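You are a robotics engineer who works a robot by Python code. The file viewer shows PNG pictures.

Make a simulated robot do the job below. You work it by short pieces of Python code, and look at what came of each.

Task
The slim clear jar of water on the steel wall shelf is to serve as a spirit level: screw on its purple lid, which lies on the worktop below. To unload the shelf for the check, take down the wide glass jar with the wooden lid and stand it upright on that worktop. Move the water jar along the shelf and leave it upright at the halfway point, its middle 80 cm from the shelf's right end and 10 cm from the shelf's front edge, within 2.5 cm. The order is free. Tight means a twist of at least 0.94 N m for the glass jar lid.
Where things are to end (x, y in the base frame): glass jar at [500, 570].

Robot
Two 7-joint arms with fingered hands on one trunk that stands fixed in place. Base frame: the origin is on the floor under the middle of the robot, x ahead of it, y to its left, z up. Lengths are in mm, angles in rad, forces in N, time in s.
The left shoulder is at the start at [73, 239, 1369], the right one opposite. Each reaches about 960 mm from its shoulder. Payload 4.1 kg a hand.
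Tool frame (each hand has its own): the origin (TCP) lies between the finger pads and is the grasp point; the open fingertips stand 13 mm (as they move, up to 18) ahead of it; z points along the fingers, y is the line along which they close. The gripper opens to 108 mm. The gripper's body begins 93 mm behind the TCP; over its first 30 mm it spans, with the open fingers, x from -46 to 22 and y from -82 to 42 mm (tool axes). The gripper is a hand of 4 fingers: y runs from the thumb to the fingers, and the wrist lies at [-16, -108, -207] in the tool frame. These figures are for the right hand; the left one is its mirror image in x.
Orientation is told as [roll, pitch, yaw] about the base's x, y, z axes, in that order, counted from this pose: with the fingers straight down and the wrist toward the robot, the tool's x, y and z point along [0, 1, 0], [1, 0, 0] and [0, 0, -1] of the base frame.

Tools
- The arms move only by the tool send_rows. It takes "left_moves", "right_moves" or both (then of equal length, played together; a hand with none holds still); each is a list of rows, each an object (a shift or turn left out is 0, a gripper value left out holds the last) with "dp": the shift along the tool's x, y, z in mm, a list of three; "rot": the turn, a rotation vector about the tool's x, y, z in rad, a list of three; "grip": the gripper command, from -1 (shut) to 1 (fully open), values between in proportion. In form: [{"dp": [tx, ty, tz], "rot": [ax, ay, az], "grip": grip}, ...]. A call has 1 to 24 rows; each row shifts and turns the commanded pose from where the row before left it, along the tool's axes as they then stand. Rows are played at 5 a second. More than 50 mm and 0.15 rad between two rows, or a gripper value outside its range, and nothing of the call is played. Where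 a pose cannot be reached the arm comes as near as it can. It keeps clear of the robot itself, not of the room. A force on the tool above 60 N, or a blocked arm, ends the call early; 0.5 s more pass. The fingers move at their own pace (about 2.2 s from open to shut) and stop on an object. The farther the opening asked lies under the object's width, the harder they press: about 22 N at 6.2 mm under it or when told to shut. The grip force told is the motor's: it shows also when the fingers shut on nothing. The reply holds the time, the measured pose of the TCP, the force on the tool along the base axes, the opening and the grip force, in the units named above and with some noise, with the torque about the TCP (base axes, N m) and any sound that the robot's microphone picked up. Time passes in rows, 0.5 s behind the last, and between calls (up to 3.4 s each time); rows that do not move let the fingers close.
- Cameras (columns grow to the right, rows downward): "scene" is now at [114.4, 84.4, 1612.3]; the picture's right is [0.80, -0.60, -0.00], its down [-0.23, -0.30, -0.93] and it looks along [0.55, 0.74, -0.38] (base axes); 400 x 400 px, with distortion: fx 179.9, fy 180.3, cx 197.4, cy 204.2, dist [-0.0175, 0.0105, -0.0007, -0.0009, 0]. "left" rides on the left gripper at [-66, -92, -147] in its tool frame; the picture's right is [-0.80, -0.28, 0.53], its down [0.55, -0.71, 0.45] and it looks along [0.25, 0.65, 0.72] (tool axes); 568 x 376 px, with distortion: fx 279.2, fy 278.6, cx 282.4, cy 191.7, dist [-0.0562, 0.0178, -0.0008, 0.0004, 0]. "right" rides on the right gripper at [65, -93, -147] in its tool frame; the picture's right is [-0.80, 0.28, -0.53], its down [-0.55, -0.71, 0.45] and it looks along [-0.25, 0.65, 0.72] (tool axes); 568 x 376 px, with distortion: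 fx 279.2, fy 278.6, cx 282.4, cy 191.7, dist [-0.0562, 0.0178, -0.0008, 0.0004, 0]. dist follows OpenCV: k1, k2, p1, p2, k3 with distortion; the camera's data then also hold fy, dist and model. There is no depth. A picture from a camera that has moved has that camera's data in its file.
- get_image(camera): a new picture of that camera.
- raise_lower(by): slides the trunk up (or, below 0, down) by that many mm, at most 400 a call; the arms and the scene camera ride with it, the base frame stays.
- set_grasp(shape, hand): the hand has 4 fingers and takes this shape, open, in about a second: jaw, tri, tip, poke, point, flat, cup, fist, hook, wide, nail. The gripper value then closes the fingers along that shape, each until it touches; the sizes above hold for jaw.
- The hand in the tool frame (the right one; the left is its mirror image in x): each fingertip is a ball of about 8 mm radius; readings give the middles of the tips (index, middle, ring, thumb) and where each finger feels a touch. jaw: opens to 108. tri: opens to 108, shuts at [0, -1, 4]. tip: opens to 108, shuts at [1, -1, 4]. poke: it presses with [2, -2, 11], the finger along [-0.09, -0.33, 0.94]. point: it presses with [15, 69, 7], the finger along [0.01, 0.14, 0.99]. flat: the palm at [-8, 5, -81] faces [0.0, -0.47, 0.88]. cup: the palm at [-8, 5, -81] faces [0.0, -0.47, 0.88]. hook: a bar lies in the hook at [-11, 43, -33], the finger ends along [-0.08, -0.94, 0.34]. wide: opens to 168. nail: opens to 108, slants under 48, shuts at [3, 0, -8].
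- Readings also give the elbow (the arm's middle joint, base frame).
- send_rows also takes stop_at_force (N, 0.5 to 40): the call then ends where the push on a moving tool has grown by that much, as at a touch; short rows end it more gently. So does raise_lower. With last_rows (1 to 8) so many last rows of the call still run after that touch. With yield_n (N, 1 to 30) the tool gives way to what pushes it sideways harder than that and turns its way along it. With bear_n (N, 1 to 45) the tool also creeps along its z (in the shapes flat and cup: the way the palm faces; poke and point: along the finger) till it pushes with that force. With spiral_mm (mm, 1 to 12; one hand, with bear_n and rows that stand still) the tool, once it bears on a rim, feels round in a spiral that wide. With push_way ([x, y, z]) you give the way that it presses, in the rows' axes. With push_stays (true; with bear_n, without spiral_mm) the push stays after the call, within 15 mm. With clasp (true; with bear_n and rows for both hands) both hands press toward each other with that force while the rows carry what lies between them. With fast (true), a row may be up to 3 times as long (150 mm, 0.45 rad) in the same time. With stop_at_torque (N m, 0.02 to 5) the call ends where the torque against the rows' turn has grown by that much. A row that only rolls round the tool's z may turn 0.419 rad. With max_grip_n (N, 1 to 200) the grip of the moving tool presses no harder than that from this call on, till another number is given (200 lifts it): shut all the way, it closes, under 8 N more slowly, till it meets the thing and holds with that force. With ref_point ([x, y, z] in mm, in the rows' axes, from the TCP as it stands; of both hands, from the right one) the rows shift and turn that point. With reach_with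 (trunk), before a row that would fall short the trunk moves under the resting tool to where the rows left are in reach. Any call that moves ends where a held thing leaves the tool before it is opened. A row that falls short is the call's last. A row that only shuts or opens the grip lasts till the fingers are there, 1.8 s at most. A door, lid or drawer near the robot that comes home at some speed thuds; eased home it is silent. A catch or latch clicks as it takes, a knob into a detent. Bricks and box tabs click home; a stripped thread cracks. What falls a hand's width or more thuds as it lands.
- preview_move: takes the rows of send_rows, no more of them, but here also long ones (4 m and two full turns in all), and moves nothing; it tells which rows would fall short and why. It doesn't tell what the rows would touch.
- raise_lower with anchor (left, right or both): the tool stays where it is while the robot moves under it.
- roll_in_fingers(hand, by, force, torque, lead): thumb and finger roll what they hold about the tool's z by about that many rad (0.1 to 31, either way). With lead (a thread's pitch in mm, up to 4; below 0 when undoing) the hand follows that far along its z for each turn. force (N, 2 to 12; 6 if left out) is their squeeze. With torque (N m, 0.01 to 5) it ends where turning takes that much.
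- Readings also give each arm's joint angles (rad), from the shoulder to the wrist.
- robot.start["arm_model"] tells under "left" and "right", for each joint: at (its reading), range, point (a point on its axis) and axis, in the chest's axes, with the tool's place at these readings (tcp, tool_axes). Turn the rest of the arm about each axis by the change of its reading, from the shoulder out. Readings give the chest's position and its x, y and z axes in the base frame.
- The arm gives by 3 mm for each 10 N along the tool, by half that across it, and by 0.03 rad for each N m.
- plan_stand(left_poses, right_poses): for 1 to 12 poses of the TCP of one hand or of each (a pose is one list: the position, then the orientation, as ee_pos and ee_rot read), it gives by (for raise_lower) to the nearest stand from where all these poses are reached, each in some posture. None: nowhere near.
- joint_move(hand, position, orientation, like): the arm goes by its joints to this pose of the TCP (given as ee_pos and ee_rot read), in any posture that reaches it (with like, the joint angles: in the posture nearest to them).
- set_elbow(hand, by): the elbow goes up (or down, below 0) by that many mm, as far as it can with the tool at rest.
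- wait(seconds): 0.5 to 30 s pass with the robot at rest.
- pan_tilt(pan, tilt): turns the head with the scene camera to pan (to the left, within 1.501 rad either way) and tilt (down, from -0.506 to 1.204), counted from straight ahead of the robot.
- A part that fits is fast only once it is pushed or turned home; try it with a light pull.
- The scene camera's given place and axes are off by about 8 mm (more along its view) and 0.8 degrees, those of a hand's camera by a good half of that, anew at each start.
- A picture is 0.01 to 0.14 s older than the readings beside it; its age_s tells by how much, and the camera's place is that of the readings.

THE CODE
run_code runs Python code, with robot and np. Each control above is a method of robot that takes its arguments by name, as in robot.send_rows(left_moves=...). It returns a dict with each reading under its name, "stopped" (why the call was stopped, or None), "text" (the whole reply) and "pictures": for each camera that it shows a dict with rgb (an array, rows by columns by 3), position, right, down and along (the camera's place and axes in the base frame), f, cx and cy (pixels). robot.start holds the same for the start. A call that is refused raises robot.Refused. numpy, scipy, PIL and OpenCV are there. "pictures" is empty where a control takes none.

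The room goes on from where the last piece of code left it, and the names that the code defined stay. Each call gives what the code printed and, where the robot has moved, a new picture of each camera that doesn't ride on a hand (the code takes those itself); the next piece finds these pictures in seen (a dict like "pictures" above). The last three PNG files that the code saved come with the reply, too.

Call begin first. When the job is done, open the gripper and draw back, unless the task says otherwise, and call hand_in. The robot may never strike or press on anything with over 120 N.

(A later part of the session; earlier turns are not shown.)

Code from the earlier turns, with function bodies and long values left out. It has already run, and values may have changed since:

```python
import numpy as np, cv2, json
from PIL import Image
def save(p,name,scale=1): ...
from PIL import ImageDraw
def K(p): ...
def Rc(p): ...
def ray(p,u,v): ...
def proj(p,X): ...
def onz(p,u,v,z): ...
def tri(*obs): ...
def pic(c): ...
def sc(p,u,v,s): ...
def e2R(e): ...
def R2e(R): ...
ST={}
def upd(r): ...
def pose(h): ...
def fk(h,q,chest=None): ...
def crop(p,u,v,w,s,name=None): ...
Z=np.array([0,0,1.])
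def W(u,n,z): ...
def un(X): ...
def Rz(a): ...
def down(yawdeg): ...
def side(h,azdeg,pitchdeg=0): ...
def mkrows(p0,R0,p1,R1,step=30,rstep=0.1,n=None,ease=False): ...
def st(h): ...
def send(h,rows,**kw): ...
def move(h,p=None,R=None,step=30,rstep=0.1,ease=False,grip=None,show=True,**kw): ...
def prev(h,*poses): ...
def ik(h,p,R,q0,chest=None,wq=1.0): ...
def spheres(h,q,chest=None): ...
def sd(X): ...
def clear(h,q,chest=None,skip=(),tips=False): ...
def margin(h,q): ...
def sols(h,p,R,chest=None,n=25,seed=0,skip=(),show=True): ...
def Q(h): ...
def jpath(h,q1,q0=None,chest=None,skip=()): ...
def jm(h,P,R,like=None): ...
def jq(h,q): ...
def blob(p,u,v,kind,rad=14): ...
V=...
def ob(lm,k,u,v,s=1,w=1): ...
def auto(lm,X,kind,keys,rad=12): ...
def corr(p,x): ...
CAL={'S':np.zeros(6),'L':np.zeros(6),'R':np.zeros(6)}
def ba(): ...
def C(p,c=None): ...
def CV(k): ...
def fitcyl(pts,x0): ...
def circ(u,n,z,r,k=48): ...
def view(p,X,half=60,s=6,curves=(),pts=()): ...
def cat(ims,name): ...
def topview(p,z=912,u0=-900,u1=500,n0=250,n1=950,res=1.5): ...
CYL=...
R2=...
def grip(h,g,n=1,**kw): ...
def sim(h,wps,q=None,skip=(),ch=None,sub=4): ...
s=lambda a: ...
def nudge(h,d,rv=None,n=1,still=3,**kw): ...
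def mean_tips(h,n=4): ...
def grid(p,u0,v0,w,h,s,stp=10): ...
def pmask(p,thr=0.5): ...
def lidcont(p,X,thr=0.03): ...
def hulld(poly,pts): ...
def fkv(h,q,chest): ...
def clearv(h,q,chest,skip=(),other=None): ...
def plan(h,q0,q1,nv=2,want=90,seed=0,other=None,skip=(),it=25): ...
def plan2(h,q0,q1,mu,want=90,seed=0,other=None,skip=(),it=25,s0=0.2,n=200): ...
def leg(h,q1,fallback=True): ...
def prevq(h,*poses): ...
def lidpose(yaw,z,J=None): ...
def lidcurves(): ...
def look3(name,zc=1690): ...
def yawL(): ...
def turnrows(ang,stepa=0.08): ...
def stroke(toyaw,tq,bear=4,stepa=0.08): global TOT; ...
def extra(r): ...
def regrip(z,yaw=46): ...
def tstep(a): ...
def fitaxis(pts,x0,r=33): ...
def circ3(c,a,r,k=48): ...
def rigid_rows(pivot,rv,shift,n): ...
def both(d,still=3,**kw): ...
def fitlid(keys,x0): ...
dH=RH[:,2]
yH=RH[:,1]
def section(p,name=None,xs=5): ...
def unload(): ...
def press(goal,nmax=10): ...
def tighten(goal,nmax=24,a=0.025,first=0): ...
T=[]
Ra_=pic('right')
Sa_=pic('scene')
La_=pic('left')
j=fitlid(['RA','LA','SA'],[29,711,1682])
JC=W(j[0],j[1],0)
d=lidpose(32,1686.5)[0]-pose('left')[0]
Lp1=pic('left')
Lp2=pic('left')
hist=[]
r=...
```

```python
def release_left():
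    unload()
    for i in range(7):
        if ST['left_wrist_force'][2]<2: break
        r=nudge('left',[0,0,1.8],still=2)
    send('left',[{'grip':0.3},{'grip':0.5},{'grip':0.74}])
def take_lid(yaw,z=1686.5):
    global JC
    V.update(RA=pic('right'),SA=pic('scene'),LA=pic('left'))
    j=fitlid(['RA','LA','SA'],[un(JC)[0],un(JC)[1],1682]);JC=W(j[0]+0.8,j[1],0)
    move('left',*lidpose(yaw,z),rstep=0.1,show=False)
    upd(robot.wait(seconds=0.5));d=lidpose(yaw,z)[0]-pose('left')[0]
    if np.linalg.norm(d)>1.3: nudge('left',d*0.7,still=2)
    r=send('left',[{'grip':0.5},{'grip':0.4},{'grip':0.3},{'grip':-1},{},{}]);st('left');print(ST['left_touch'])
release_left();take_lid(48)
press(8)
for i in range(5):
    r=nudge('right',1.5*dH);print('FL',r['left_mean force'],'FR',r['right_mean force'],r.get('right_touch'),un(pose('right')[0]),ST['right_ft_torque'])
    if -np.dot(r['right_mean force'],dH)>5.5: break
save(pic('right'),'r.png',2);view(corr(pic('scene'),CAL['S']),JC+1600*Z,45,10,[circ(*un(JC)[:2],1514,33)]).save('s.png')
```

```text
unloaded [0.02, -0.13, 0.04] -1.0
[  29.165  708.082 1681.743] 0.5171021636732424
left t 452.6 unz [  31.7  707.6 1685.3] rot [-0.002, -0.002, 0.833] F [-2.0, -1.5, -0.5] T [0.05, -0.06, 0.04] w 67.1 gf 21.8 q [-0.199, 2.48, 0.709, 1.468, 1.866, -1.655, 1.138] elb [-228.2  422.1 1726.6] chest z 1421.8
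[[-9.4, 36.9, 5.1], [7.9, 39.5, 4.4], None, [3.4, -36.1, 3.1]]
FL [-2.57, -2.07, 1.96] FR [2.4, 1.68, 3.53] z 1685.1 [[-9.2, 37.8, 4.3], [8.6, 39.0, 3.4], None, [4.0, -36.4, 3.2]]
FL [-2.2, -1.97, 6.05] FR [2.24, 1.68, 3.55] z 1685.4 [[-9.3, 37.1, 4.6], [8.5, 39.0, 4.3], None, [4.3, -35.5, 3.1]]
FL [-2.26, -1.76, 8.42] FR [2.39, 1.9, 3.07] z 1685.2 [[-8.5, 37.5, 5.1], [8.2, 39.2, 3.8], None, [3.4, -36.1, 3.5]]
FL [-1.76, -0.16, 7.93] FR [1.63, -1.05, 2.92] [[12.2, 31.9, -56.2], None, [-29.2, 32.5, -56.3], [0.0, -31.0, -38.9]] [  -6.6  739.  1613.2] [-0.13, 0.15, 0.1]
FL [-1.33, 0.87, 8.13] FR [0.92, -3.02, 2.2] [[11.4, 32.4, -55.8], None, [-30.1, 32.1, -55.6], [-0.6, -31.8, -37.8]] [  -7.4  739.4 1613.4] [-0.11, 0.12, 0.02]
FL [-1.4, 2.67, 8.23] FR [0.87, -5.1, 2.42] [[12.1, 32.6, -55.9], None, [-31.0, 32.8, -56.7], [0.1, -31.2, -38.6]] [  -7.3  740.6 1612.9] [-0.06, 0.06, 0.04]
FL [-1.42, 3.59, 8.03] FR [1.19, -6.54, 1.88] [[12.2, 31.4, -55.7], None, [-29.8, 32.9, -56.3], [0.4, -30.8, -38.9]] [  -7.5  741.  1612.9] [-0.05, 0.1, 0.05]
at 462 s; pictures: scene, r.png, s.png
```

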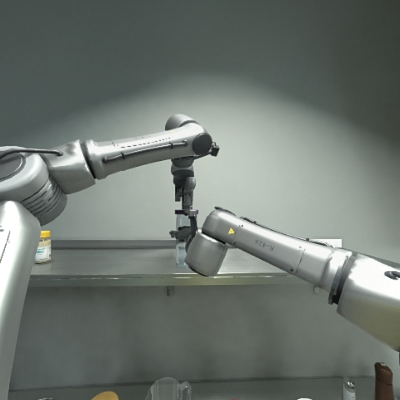

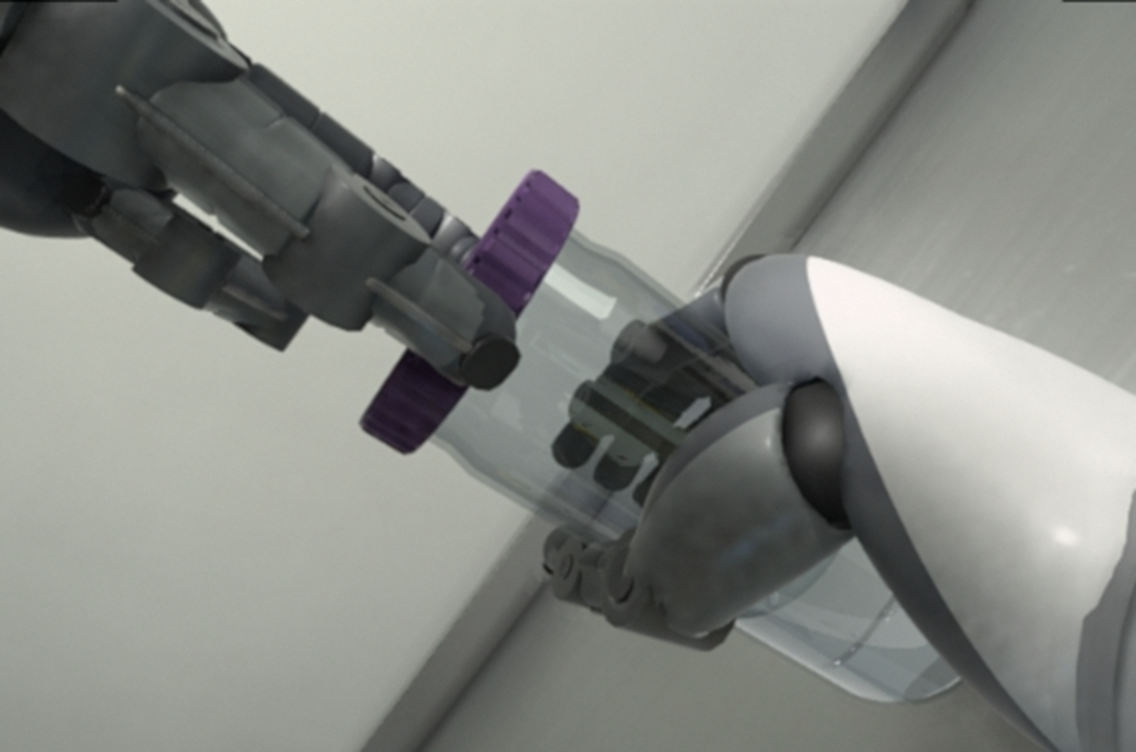

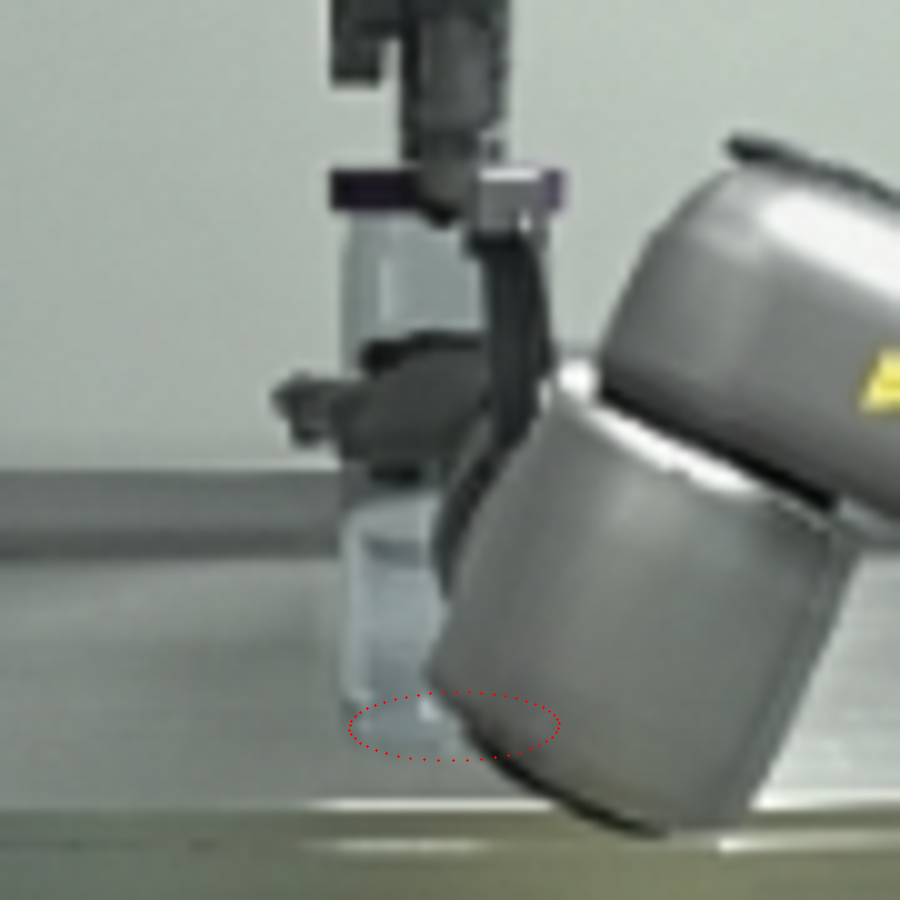

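```python
hist=[]
for i in range(28):
    r=tstep(0.08 if i==0 else 0.025);t=ST['left_ft_torque'][2];hist.append(t)
    if r['stopped'] or t>1.17 or yawL()<-22 or ST['left_ee_pos'][2]<1681: break
    if max(hist)>1.04 and t<max(hist)-0.12: break
    if np.linalg.norm(ST['left_wrist_force'][:2])>10: break
print(max(hist),r.get('left_touch'),r.get('right_touch'),ST['left_ee_pos'])
save(pic('right'),'r.png',2);view(corr(pic('scene'),CAL['S']),JC+1600*Z,45,10,[circ(*un(JC)[:2],1514,33)]).save('s.png')
```

```text
yawL 44.1 yawR 0.041  TL [0.04, 0.01, 0.41] TR [-0.08, 0.11, -0.3] FL [-0.8, 4.2, 6.8] FR [1.7, -4.4, 2.6]  wL 65.8 wR 35.4
yawL 43.0 yawR 0.035  TL [0.03, 0.02, 0.61] TR [-0.04, 0.11, -0.42] FL [-2.1, 5.3, 7.7] FR [2.0, -4.3, 0.7]  wL 65.9 wR 35.4
yawL 41.7 yawR 0.031  TL [0.08, -0.05, 0.66] TR [-0.05, 0.08, -0.58] FL [-0.6, 4.6, 8.2] FR [1.8, -5.4, 1.9]  wL 65.2 wR 35.4
yawL 40.5 yawR 0.031  TL [0.07, -0.01, 0.75] TR [-0.01, 0.08, -0.51] FL [-1.6, 3.4, 6.2] FR [3.0, -3.6, 2.0]  wL 65.2 wR 34.9
yawL 39.0 yawR 0.030  TL [0.11, -0.03, 0.68] TR [-0.03, 0.06, -0.57] FL [-1.0, 4.3, 5.7] FR [2.2, -4.5, 2.2]  wL 64.7 wR 34.9
yawL 37.6 yawR 0.030  TL [0.09, -0.08, 0.75] TR [-0.04, 0.07, -0.56] FL [-3.1, 3.3, 5.6] FR [4.6, -1.9, 2.0]  wL 64.7 wR 34.7
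yawL 35.9 yawR 0.030  TL [0.03, -0.08, 0.74] TR [-0.06, 0.05, -0.55] FL [-1.9, 3.9, 5.7] FR [3.5, -2.9, 2.2]  wL 64.0 wR 34.4
yawL 34.8 yawR 0.033  TL [0.09, -0.09, 0.74] TR [-0.08, 0.02, -0.59] FL [-1.9, 3.2, 5.7] FR [3.0, -3.1, 1.4]  wL 63.7 wR 34.1
yawL 33.4 yawR 0.033  TL [0.1, -0.05, 0.71] TR [-0.05, 0.1, -0.55] FL [-3.0, 3.4, 6.5] FR [3.1, -4.1, 1.8]  wL 63.6 wR 34.3
yawL 31.7 yawR 0.034  TL [0.07, -0.04, 0.66] TR [-0.04, 0.07, -0.44] FL [-2.6, 4.3, 6.1] FR [3.6, -2.4, 2.0]  wL 63.8 wR 30.6
yawL 30.6 yawR 0.029  TL [0.03, -0.02, 0.78] TR [-0.04, 0.14, -0.6] FL [-2.7, 2.5, 5.7] FR [3.5, -3.4, 1.0]  wL 64.2 wR 30.1
yawL 29.2 yawR 0.025  TL [0.06, -0.1, 0.91] TR [-0.01, 0.0, -0.76] FL [-2.6, 3.2, 6.0] FR [4.2, -2.8, 1.0]  wL 64.5 wR 30.4
yawL 28.1 yawR 0.023  TL [0.06, -0.05, 1.05] TR [0.04, 0.08, -0.81] FL [-2.9, 2.8, 6.2] FR [3.5, -3.2, -1.0]  wL 65.1 wR 30.1
yawL 26.8 yawR 0.020  TL [0.03, 0.02, 1.08] TR [0.06, 0.05, -0.85] FL [-2.1, 3.5, 5.4] FR [3.1, -4.4, -0.9]  wL 64.8 wR 30.1
yawL 24.6 yawR 0.028  TL [-0.01, 0.08, 0.72] TR [0.14, 0.06, -0.63] FL [-2.4, 2.2, 6.5] FR [1.4, -3.3, 0.1]  wL 64.2 wR 29.9
1.08 [[-7.3, 37.5, 4.1], [9.3, 38.8, 3.6], None, [4.2, -35.1, 1.9]] [[12.6, 32.2, -53.3], None, [-30.2, 31.4, -60.4], [-1.0, -28.4, -33.5]] [522.0, 477.1, 1683.5]
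at 482 s; pictures: scene, r.png, s.png
```

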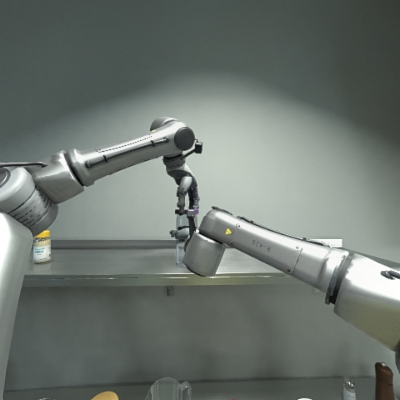

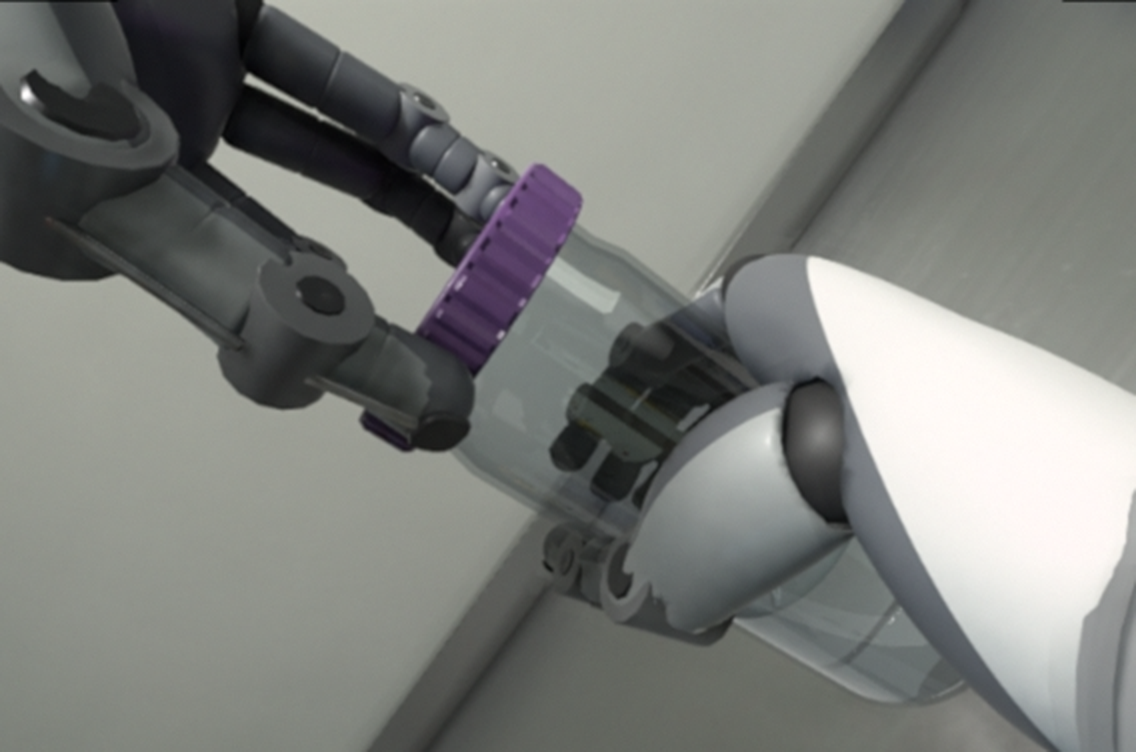

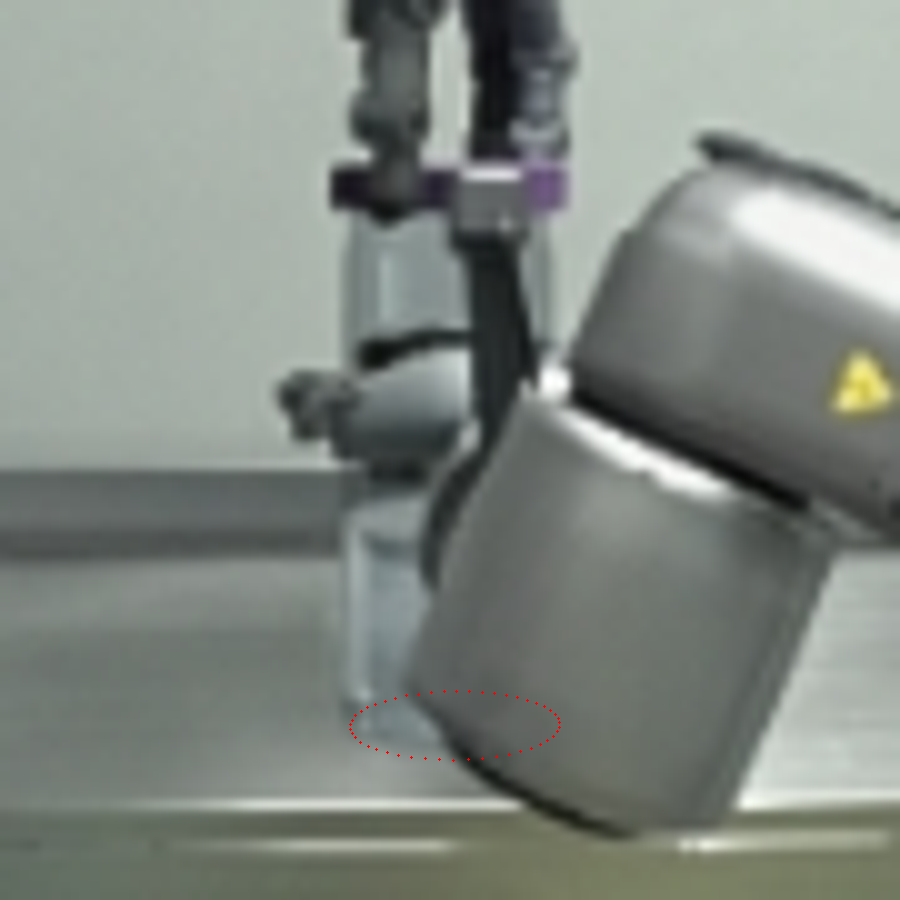

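```python
unload()
for i in range(4):
    r=nudge('right',-1.5*dH,still=3);print(r['left_mean force'],r['right_mean force'])
    if -np.dot(r['right_mean force'],dH)<1.2: break
for i in range(5):
    if ST['left_wrist_force'][2]<2.5: break
    r=nudge('left',[0,0,1.3],still=2)
r=send('right',[{'grip':g} for g in (-0.35,-0.2,0.0,0.3,1.0,1.0)]);st('right');st('left');print(r.get('right_touch'))
p,R=pose('right')
r=move('right',p-25*dH+1.5*yH,R,step=4,stop_at_force=3)
if not r['stopped']:
    r=move('right',p-135*dH+2*yH+5*Z,R,step=10,stop_at_force=3)
st('left');save(pic('right'),'r.png',2)
```

```text
unloaded [0.0, 0.03, 0.03] 29.7
[-2.58, 0.3, 5.0] [2.47, 1.0, 0.51]
right t 497.6 unz [  -8.8  741.9 1613.2] rot [1.571, 0.0, 0.049] F [-0.3, 0.1, 0.3] T [0.01, -0.03, 0.04] w 103.2 gf 0.0 q [2.084, -0.072, -1.052, 0.927, -2.532, 0.56, -0.414] elb [ 284.1  259.2 1579.3] chest z 1420.3
left t 497.6 unz [  32.1  706.  1684.7] rot [-0.006, -0.003, 0.517] F [0.1, -1.6, 2.2] T [-0.04, 0.06, 0.04] w 65.3 gf 21.9 q [-0.204, 2.389, 0.791, 1.47, 1.894, -1.581, 0.857] elb [-254.5  435.6 1706.6] chest z 1420.3
None
right t 499.5 unz [  11.8  725.8 1613. ] rot [1.573, -0.002, 0.048] F [-0.3, -0.4, 0.4] T [-0.03, -0.01, 0.0] w 103.2 gf 0.0 q [2.112, 0.023, -1.161, 1.061, -2.546, 0.576, -0.255] elb [ 308.2  245.1 1603.6] chest z 1423.4
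right t 504.4 unz [  93.1  652.5 1618.2] rot [1.573, -0.002, 0.048] F [-0.1, 0.2, 0.0] T [0.0, 0.0, 0.01] w 103.2 gf 0.0 q [2.011, 0.307, -1.147, 1.466, -2.574, 0.681, -0.206] elb [ 414.6  195.2 1610.9] chest z 1422.2
left t 504.4 unz [  32.   705.9 1684.6] rot [-0.004, -0.001, 0.517] F [-1.2, -0.3, 1.8] T [0.0, 0.07, -0.01] w 65.2 gf 22.7 q [-0.202, 2.384, 0.789, 1.477, 1.89, -1.578, 0.859] elb [-254.6  438.  1707.7] chest z 1422.2
at 504 s; pictures: scene, r.png
```

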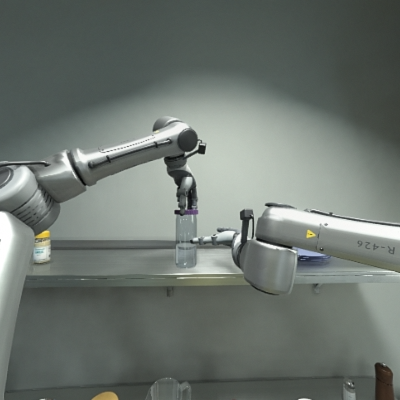

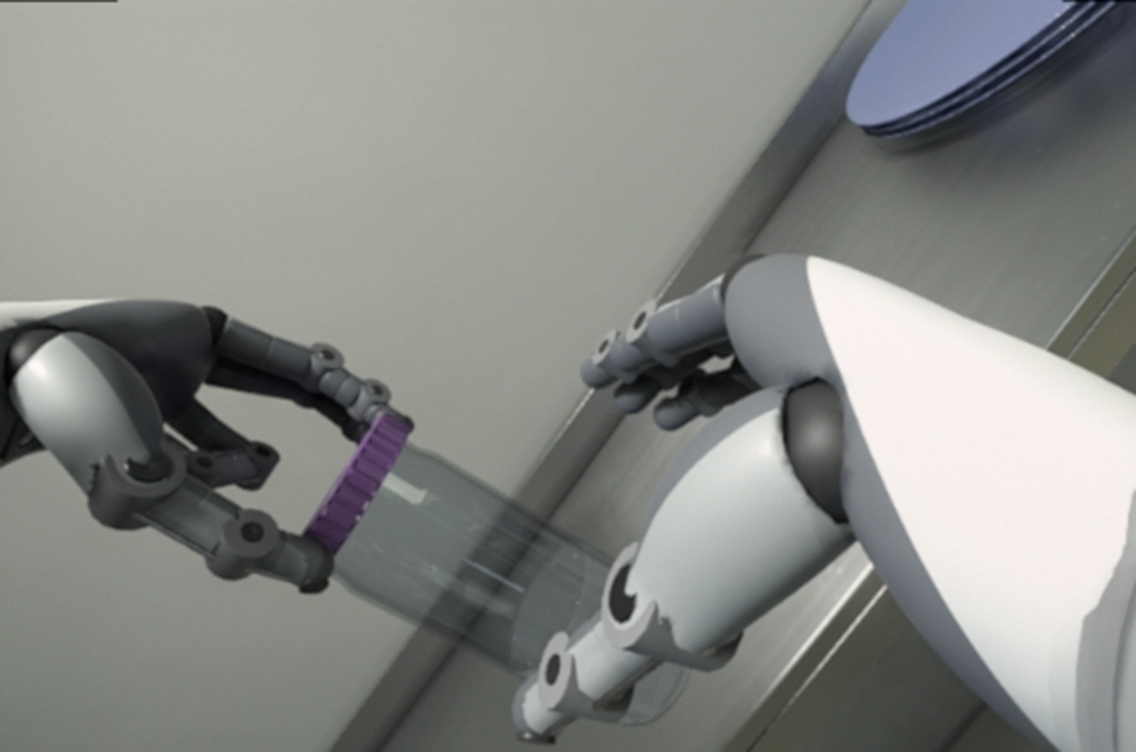

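```python
LC=np.array([1.8,1.2,0]);p,R=pose('left');TG=W(-50.5,752,0)
PT=TG-R@LC;PT[2]=0
print(prevq('left',(p+7*Z,R),(PT+1692*Z,R),(PT+1680*Z,R),(PT+1760*Z,R)))
r=nudge('left',[0,0,8],n=5);st('left');print(r['left_mean force'],r.get('left_touch'))
if r['left_mean force'][2]<-3:
    move('left',PT+1692*Z,R,step=7,ease=True)
    r=upd(robot.wait(seconds=1.5));st('left');print(r['left_mean force'],clear('left',Q('left'),None,('water',)))
V.update(RA=pic('right'),SA=pic('scene'),LA=pic('left'))
j=fitlid(['RA','LA','SA'],[-50,752,1688])
cw=[circ(-50.5,752,1514,33),circ(j[0],j[1],j[2],37)]
cat([view(CV('RA'),TG+1600*Z,110,4,cw),view(CV('SA'),TG+1600*Z,44,10,cw)],'a.png')
```

```text
every row is in reach
left t 506.5 unz [  33.1  706.7 1693.7] rot [-0.004, -0.003, 0.517] F [-0.2, -0.5, -4.5] T [-0.01, 0.0, 0.01] w 65.0 gf 22.1 q [-0.204, 2.4, 0.792, 1.445, 1.899, -1.587, 0.843] elb [-248.8  432.5 1711.8] chest z 1422.6
[-0.37, 0.07, -4.25] [[-7.3, 37.4, 3.9], [9.2, 39.9, 4.1], None, [3.9, -35.3, 2.8]]
left t 510.4 unz [ -50.6  752.2 1691.1] rot [0.002, 0.001, 0.514] F [0.1, 0.5, -4.2] T [-0.03, 0.0, 0.0] w 65.0 gf 21.9 q [-0.162, 2.295, 0.744, 1.347, 1.831, -1.627, 0.654] elb [-279.3  445.9 1686.3] chest z 1422.6
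left t 512.1 unz [ -49.4  752.1 1689.8] rot [0.001, 0.001, 0.514] F [-1.5, -0.6, -3.9] T [-0.03, -0.03, 0.01] w 65.0 gf 22.1 q [-0.161, 2.293, 0.744, 1.351, 1.831, -1.625, 0.656] elb [-279.3  445.9 1686.3] chest z 1422.6
[-0.17, -0.09, -4.01] (149, 'hand', 'wall')
[ -56.256  756.857 1688.34 ] 0.38575615724612083
at 512 s; pictures: scene, a.png
```

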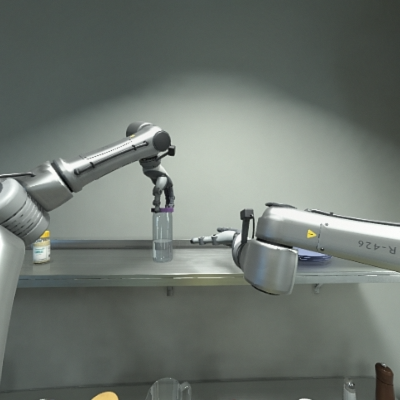

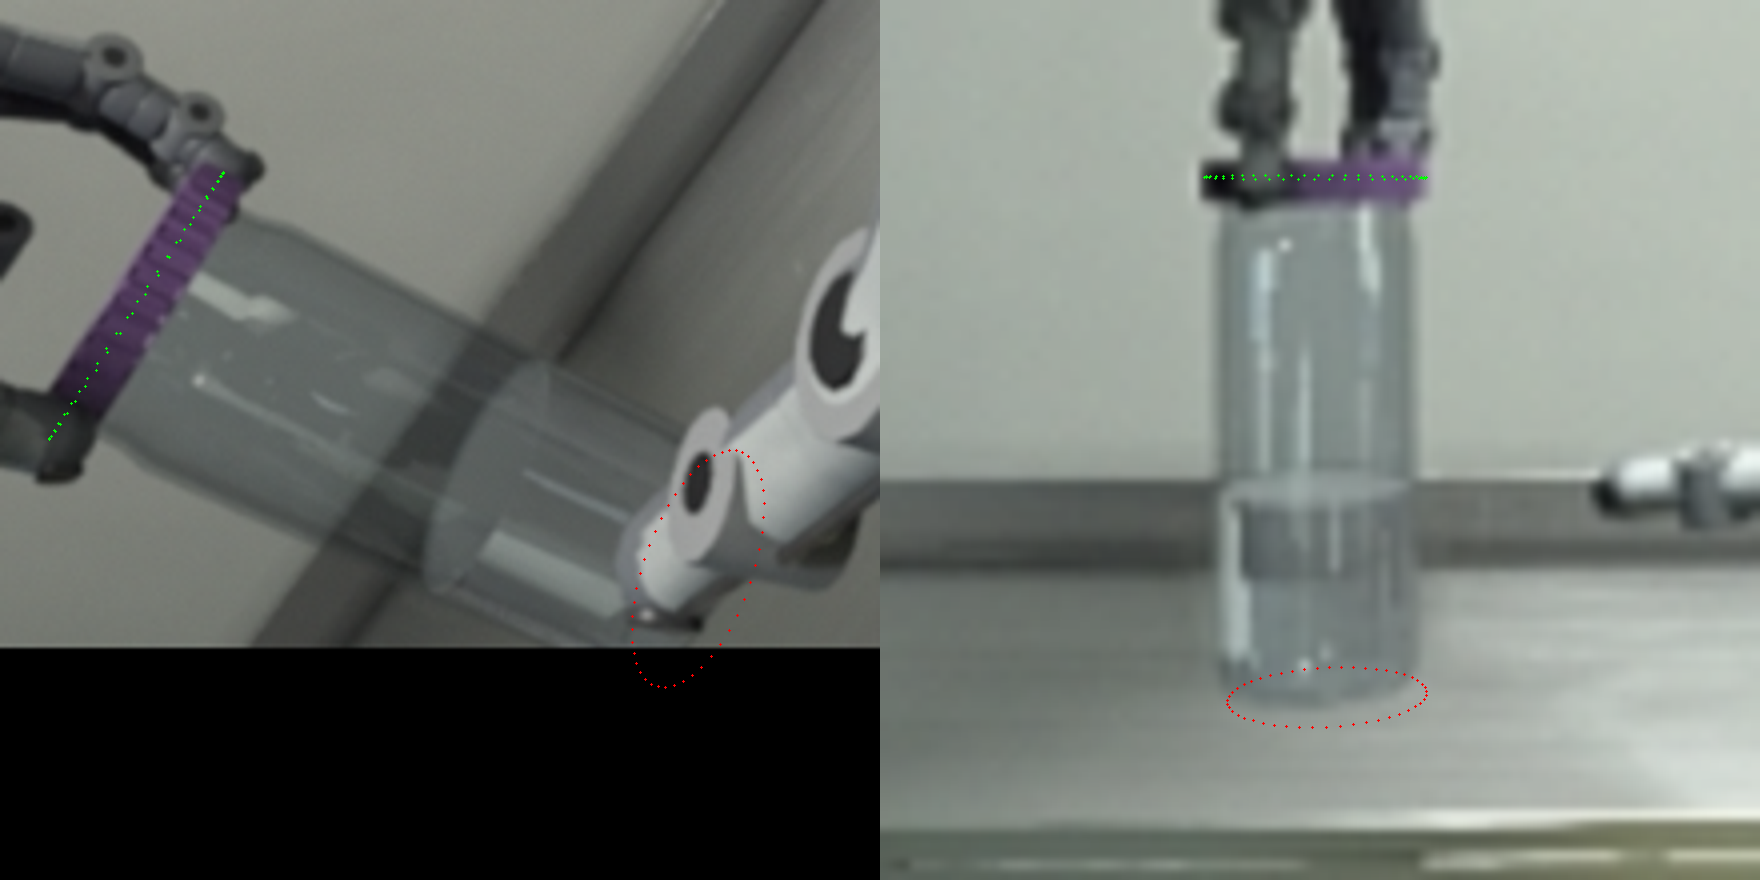

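```python
r=nudge('left',W(3.5,-3.5,0),n=2)
p,R=pose('left')
r=move('left',p-14*Z,R,step=0.8,stop_at_force=2.5)
for i in range(4):
    r=upd(robot.wait(seconds=0.6));print(r['left_mean force'],ST['left_ee_pos'])
    if r['left_mean force'][2]>-0.7: break
    nudge('left',[0,0,-0.7],still=1)
```

```text
>> stopped in row 10 (left hand): the force on the tool changed by as much as was asked; the commanded pose now lies on the row's line, as far along as the tool got
STOPPED stopped in row 10 (left hand): the force on the tool changed by as much as was asked; the commanded pose now lies on the row's line, as far along as the tool got
left t 516.2 unz [ -46.5  749.5 1685.7] rot [0.001, 0.001, 0.514] F [0.8, -1.1, -2.4] T [-0.04, -0.02, -0.02] w 65.0 gf 22.1 q [-0.155, 2.285, 0.74, 1.381, 1.827, -1.621, 0.677] elb [-282.3  448.6 1682. ] chest z 1422.6
[0.37, 0.15, -2.22] [497.0, 562.8, 1685.7]
[0.41, -0.07, -2.43] [497.0, 562.7, 1685.7]
[0.57, -0.03, 0.21] [497.1, 562.3, 1685.4]
at 520 s; pictures: scene
```

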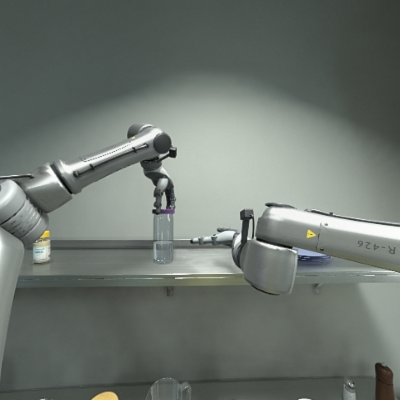

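```python
r=send('left',[{'grip':g} for g in (0.2,0.28,0.36,0.5,0.8,1.0)]);st('left')
p,R=pose('left')
if ST['left_gripper_width']>95:
    r=move('left',p+60*Z,R,step=5,stop_at_force=2)
    move('left',W(-110,680,1770),down(15),step=15,rstep=0.06,ease=True);print(clear('left',Q('left'),None,('water',)))
move('right',W(200,540,1680),side('right',105,15),step=20,rstep=0.06,ease=True)
upd(robot.wait(seconds=1))
V.update(RA=pic('right'),SA=pic('scene'),LA=pic('left'))
j=fitlid(['RA','LA','SA'],[-50,752,1682]);print('base',W(j[0],j[1],0))
edge=np.array([W(u,649,1508) for u in range(-850,751,20)]+[W(748.5,n,1508) for n in range(649,940,15)])
cw=[circ(j[0],j[1],1514,33),circ(j[0],j[1],j[2]+7,37),edge]
def full(p,s,cw):
    im=Image.fromarray(p['rgb']).resize((p['rgb'].shape[1]*s,p['rgb'].shape[0]*s),Image.BICUBIC);d=ImageDraw.Draw(im)
    for i,c in enumerate(cw):
        cc=(c-p['position'])@Rc(p).T;ok=(cc[:,2]>10)&(np.hypot(cc[:,0],cc[:,1])<1.5*cc[:,2])
        for a in (proj(p,c)[ok]+.5)*s: d.ellipse([a[0]-1,a[1]-1,a[0]+1,a[1]+1],fill=['red','lime','yellow'][i%3])
    return im
full(CV('LA'),3,cw).save('l.png');full(CV('RA'),3,cw).save('r.png');full(CV('SA'),3,cw).save('s.png')
```

```text
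left t 522.8 unz [ -47.   748.7 1685.5] rot [0.001, 0.001, 0.514] F [-1.1, 0.3, 0.6] T [0.0, 0.0, 0.01] w 104.3 gf 0.0 q [-0.155, 2.285, 0.74, 1.382, 1.827, -1.621, 0.679] elb [-279.8  446.3 1684. ] chest z 1422.7
left t 525.7 unz [ -45.5  747.3 1743.7] rot [0.001, 0.001, 0.514] F [-0.1, 0.5, -0.3] T [-0.01, -0.03, 0.03] w 104.3 gf 0.0 q [-0.234, 2.443, 0.775, 1.086, 1.911, -1.665, 0.525] elb [-234.3  434.2 1718.5] chest z 1422.7
left t 528.1 unz [-111.4  679.7 1769.6] rot [0.001, -0.005, 0.264] F [-0.6, -1.0, -0.4] T [-0.02, 0.03, -0.01] w 104.3 gf 0.1 q [0.007, 2.318, 0.822, 1.161, 1.936, -1.847, 0.339] elb [-295.1  420.2 1700.7] chest z 1422.5
(219, 'hand', 'wall')
right t 530.9 unz [ 200.6  541.6 1681. ] rot [1.306, -0.004, 0.265] F [-0.4, 0.5, -0.1] T [-0.01, 0.03, 0.02] w 103.2 gf 0.1 q [2.046, 0.738, -1.299, 1.499, -1.253, 0.403, -1.508] elb [ 503.8   73.3 1658.3] chest z 1422.9
[ -50.596  753.719 1682.414] 0.22987054518020103
base [497.183 568.737   0.   ]
at 532 s; pictures: scene, l.png, r.png, s.png
```

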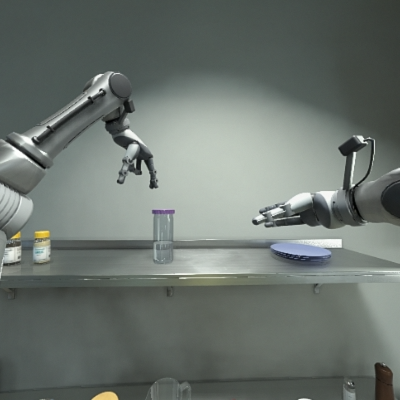

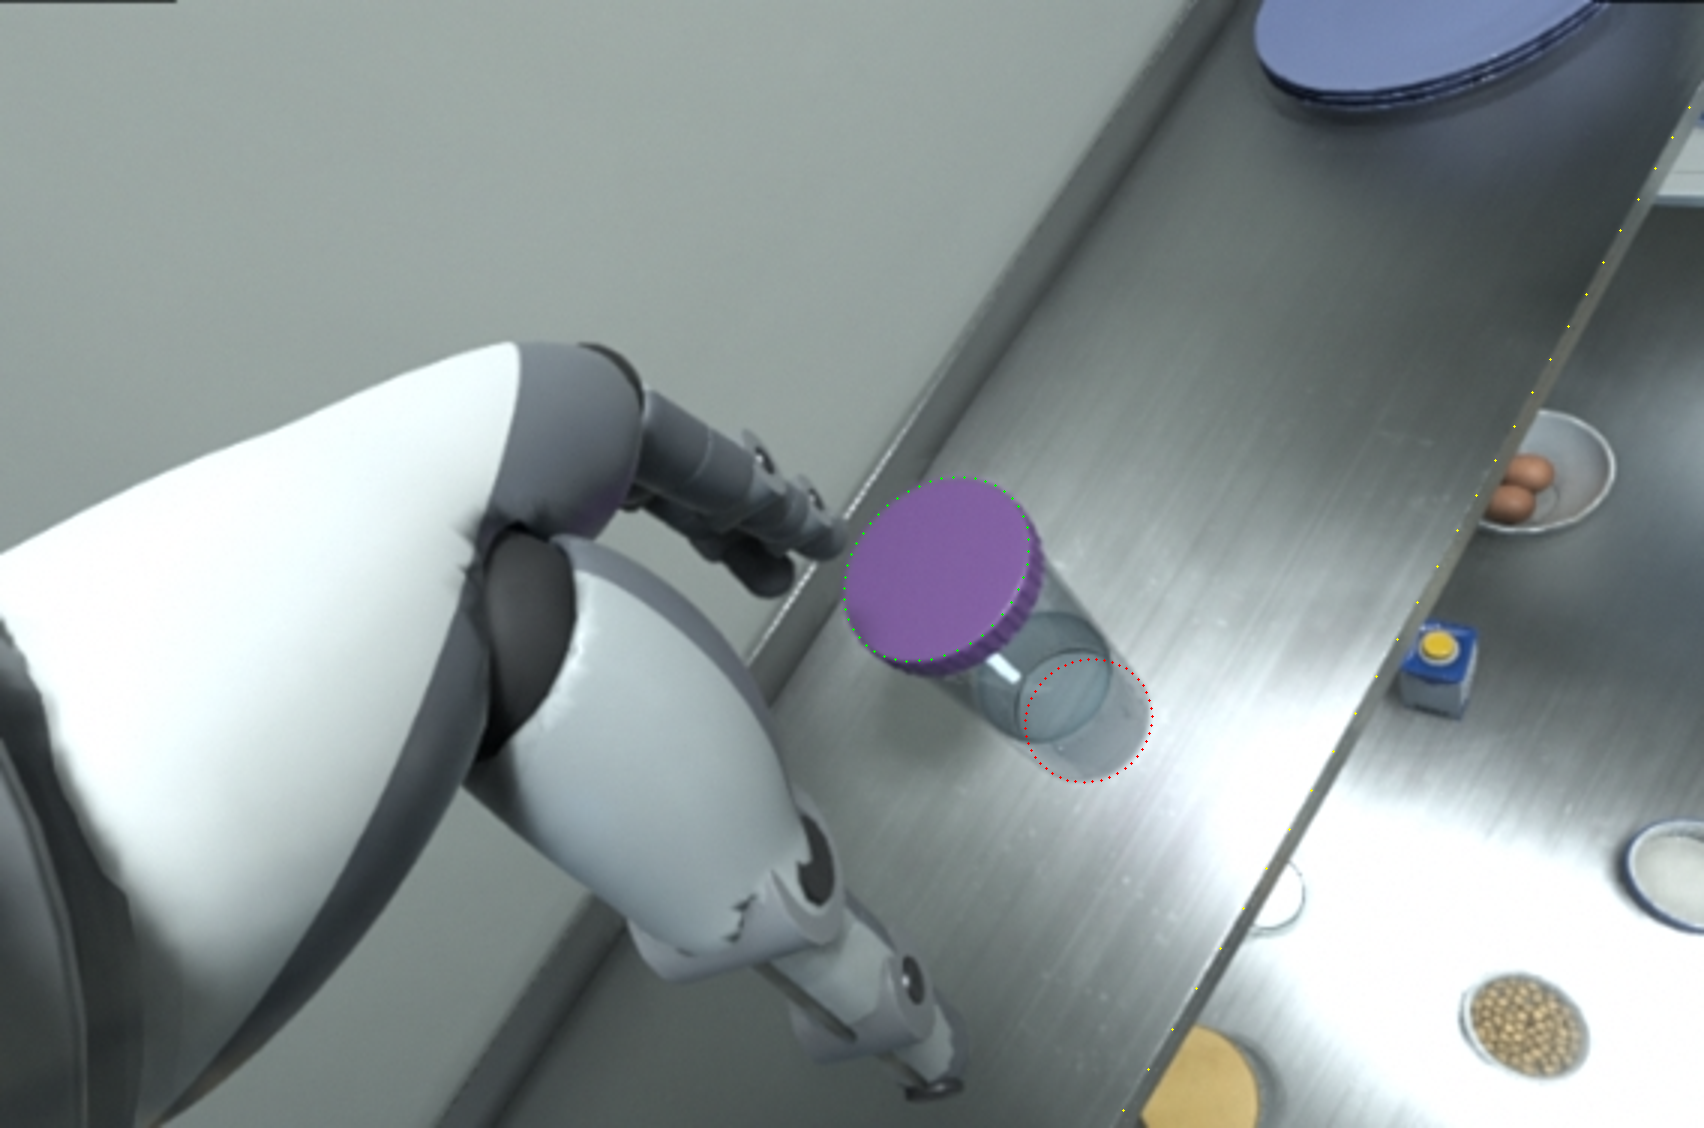

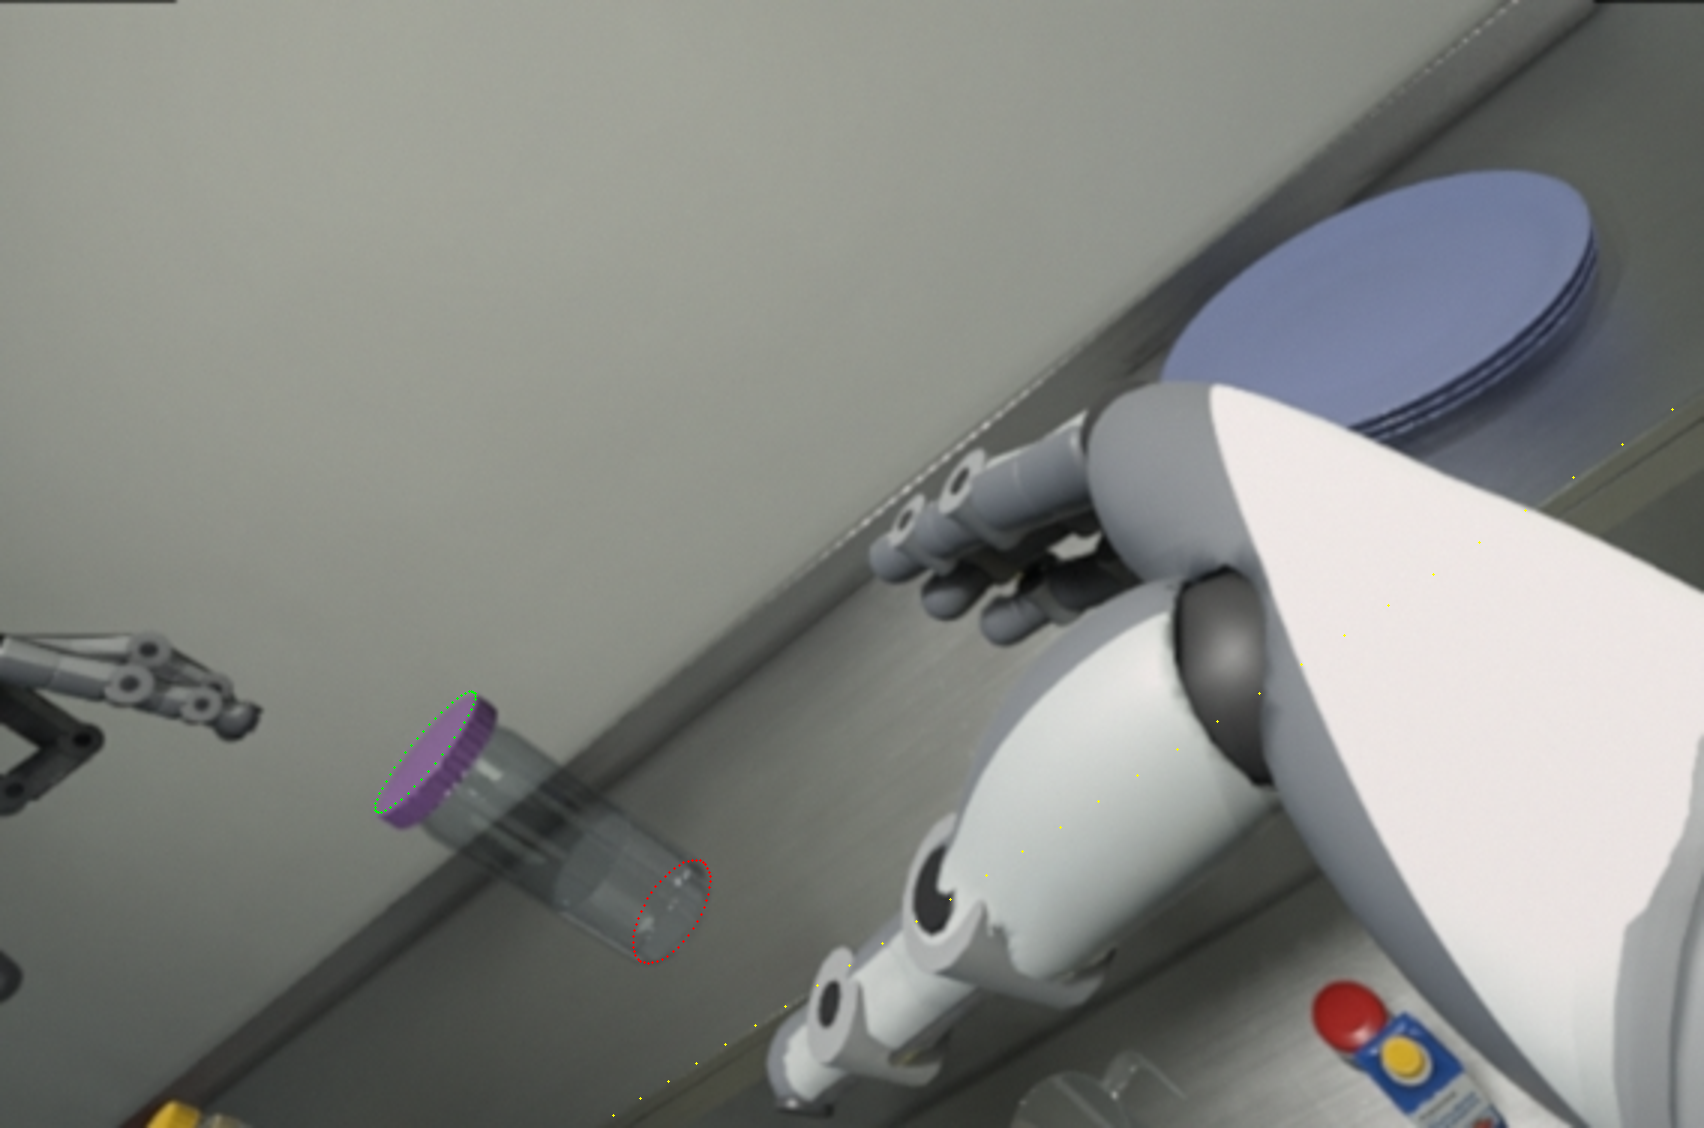

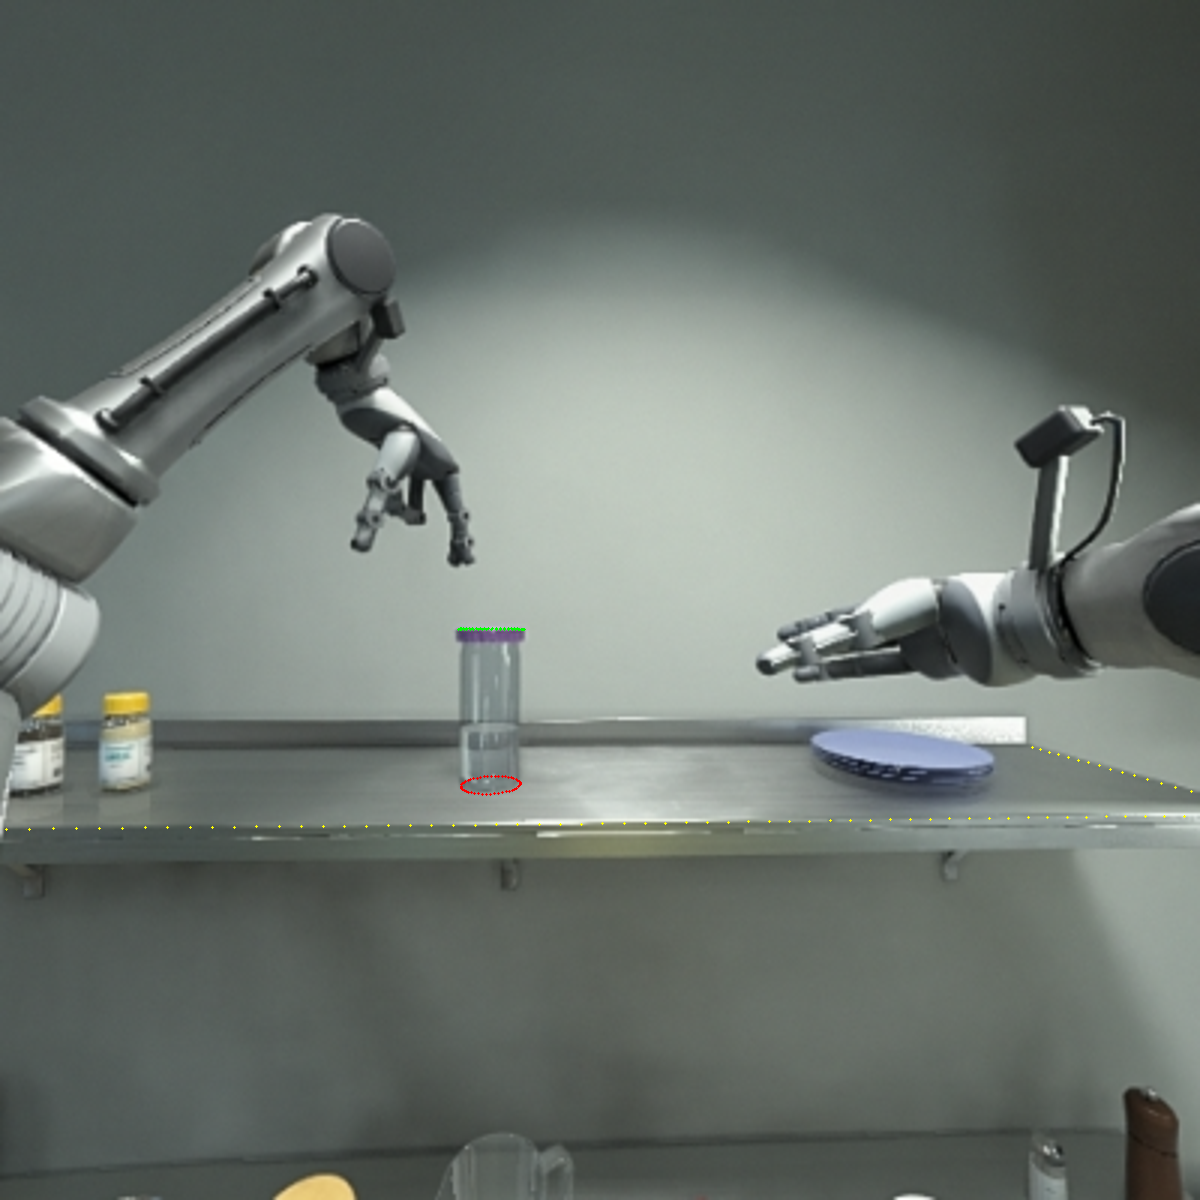

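```python
CYL['water']=(-50.6,753.7,1510,1690,37)
tL=(W(-120,560,1800),down(0));print(prevq('left',tL))
q=sim('left',[(*tL,1422)])
if 'every row' in prevq('left',tL): move('left',*tL,step=20,rstep=0.06,ease=True);print(clear('left',Q('left'),tips=True))
tR=(W(200,450,1680),side('right',135,45))
if 'every row' in prevq('right',tR): move('right',*tR,step=20,rstep=0.06,ease=True)
upd(robot.pan_tilt(pan=0.8,tilt=0.45));upd(robot.wait(seconds=2))
Rf=pic('right');Sf=pic('scene')
Image.fromarray(np.vstack([R2['rgb'],Rf['rgb']])).resize((1136,1504),Image.BICUBIC).save('r.png');save(Sf,'s.png',3)
```

```text
every row is in reach
[-120.  560. 1800.] 1422 [ 0.25  2.32  0.83  1.26  2.14 -2.01  0.33] err 0.0 elb [-320.  393. 1699.] (159, 'hand', 'water')
left t 534.1 unz [-122.   559.1 1797.8] rot [-0.001, -0.004, -0.001] F [-1.0, 0.3, 0.2] T [0.0, 0.01, 0.01] w 104.3 gf 0.0 q [0.244, 2.3, 0.874, 1.278, 2.126, -2.023, 0.351] elb [-325.4  397.4 1694.5] chest z 1423.1
(138, 'tip', 'water')
right t 537.6 unz [ 199.1  449.2 1680.1] rot [0.786, -0.002, 0.786] F [-0.2, -0.3, 1.0] T [0.02, -0.02, -0.05] w 103.2 gf 0.0 q [1.969, 0.654, -1.0, 1.278, -0.894, 1.122, -2.431] elb [ 500.7   96.5 1635.2] chest z 1423.1
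at 541 s; pictures: scene, r.png, s.png
```

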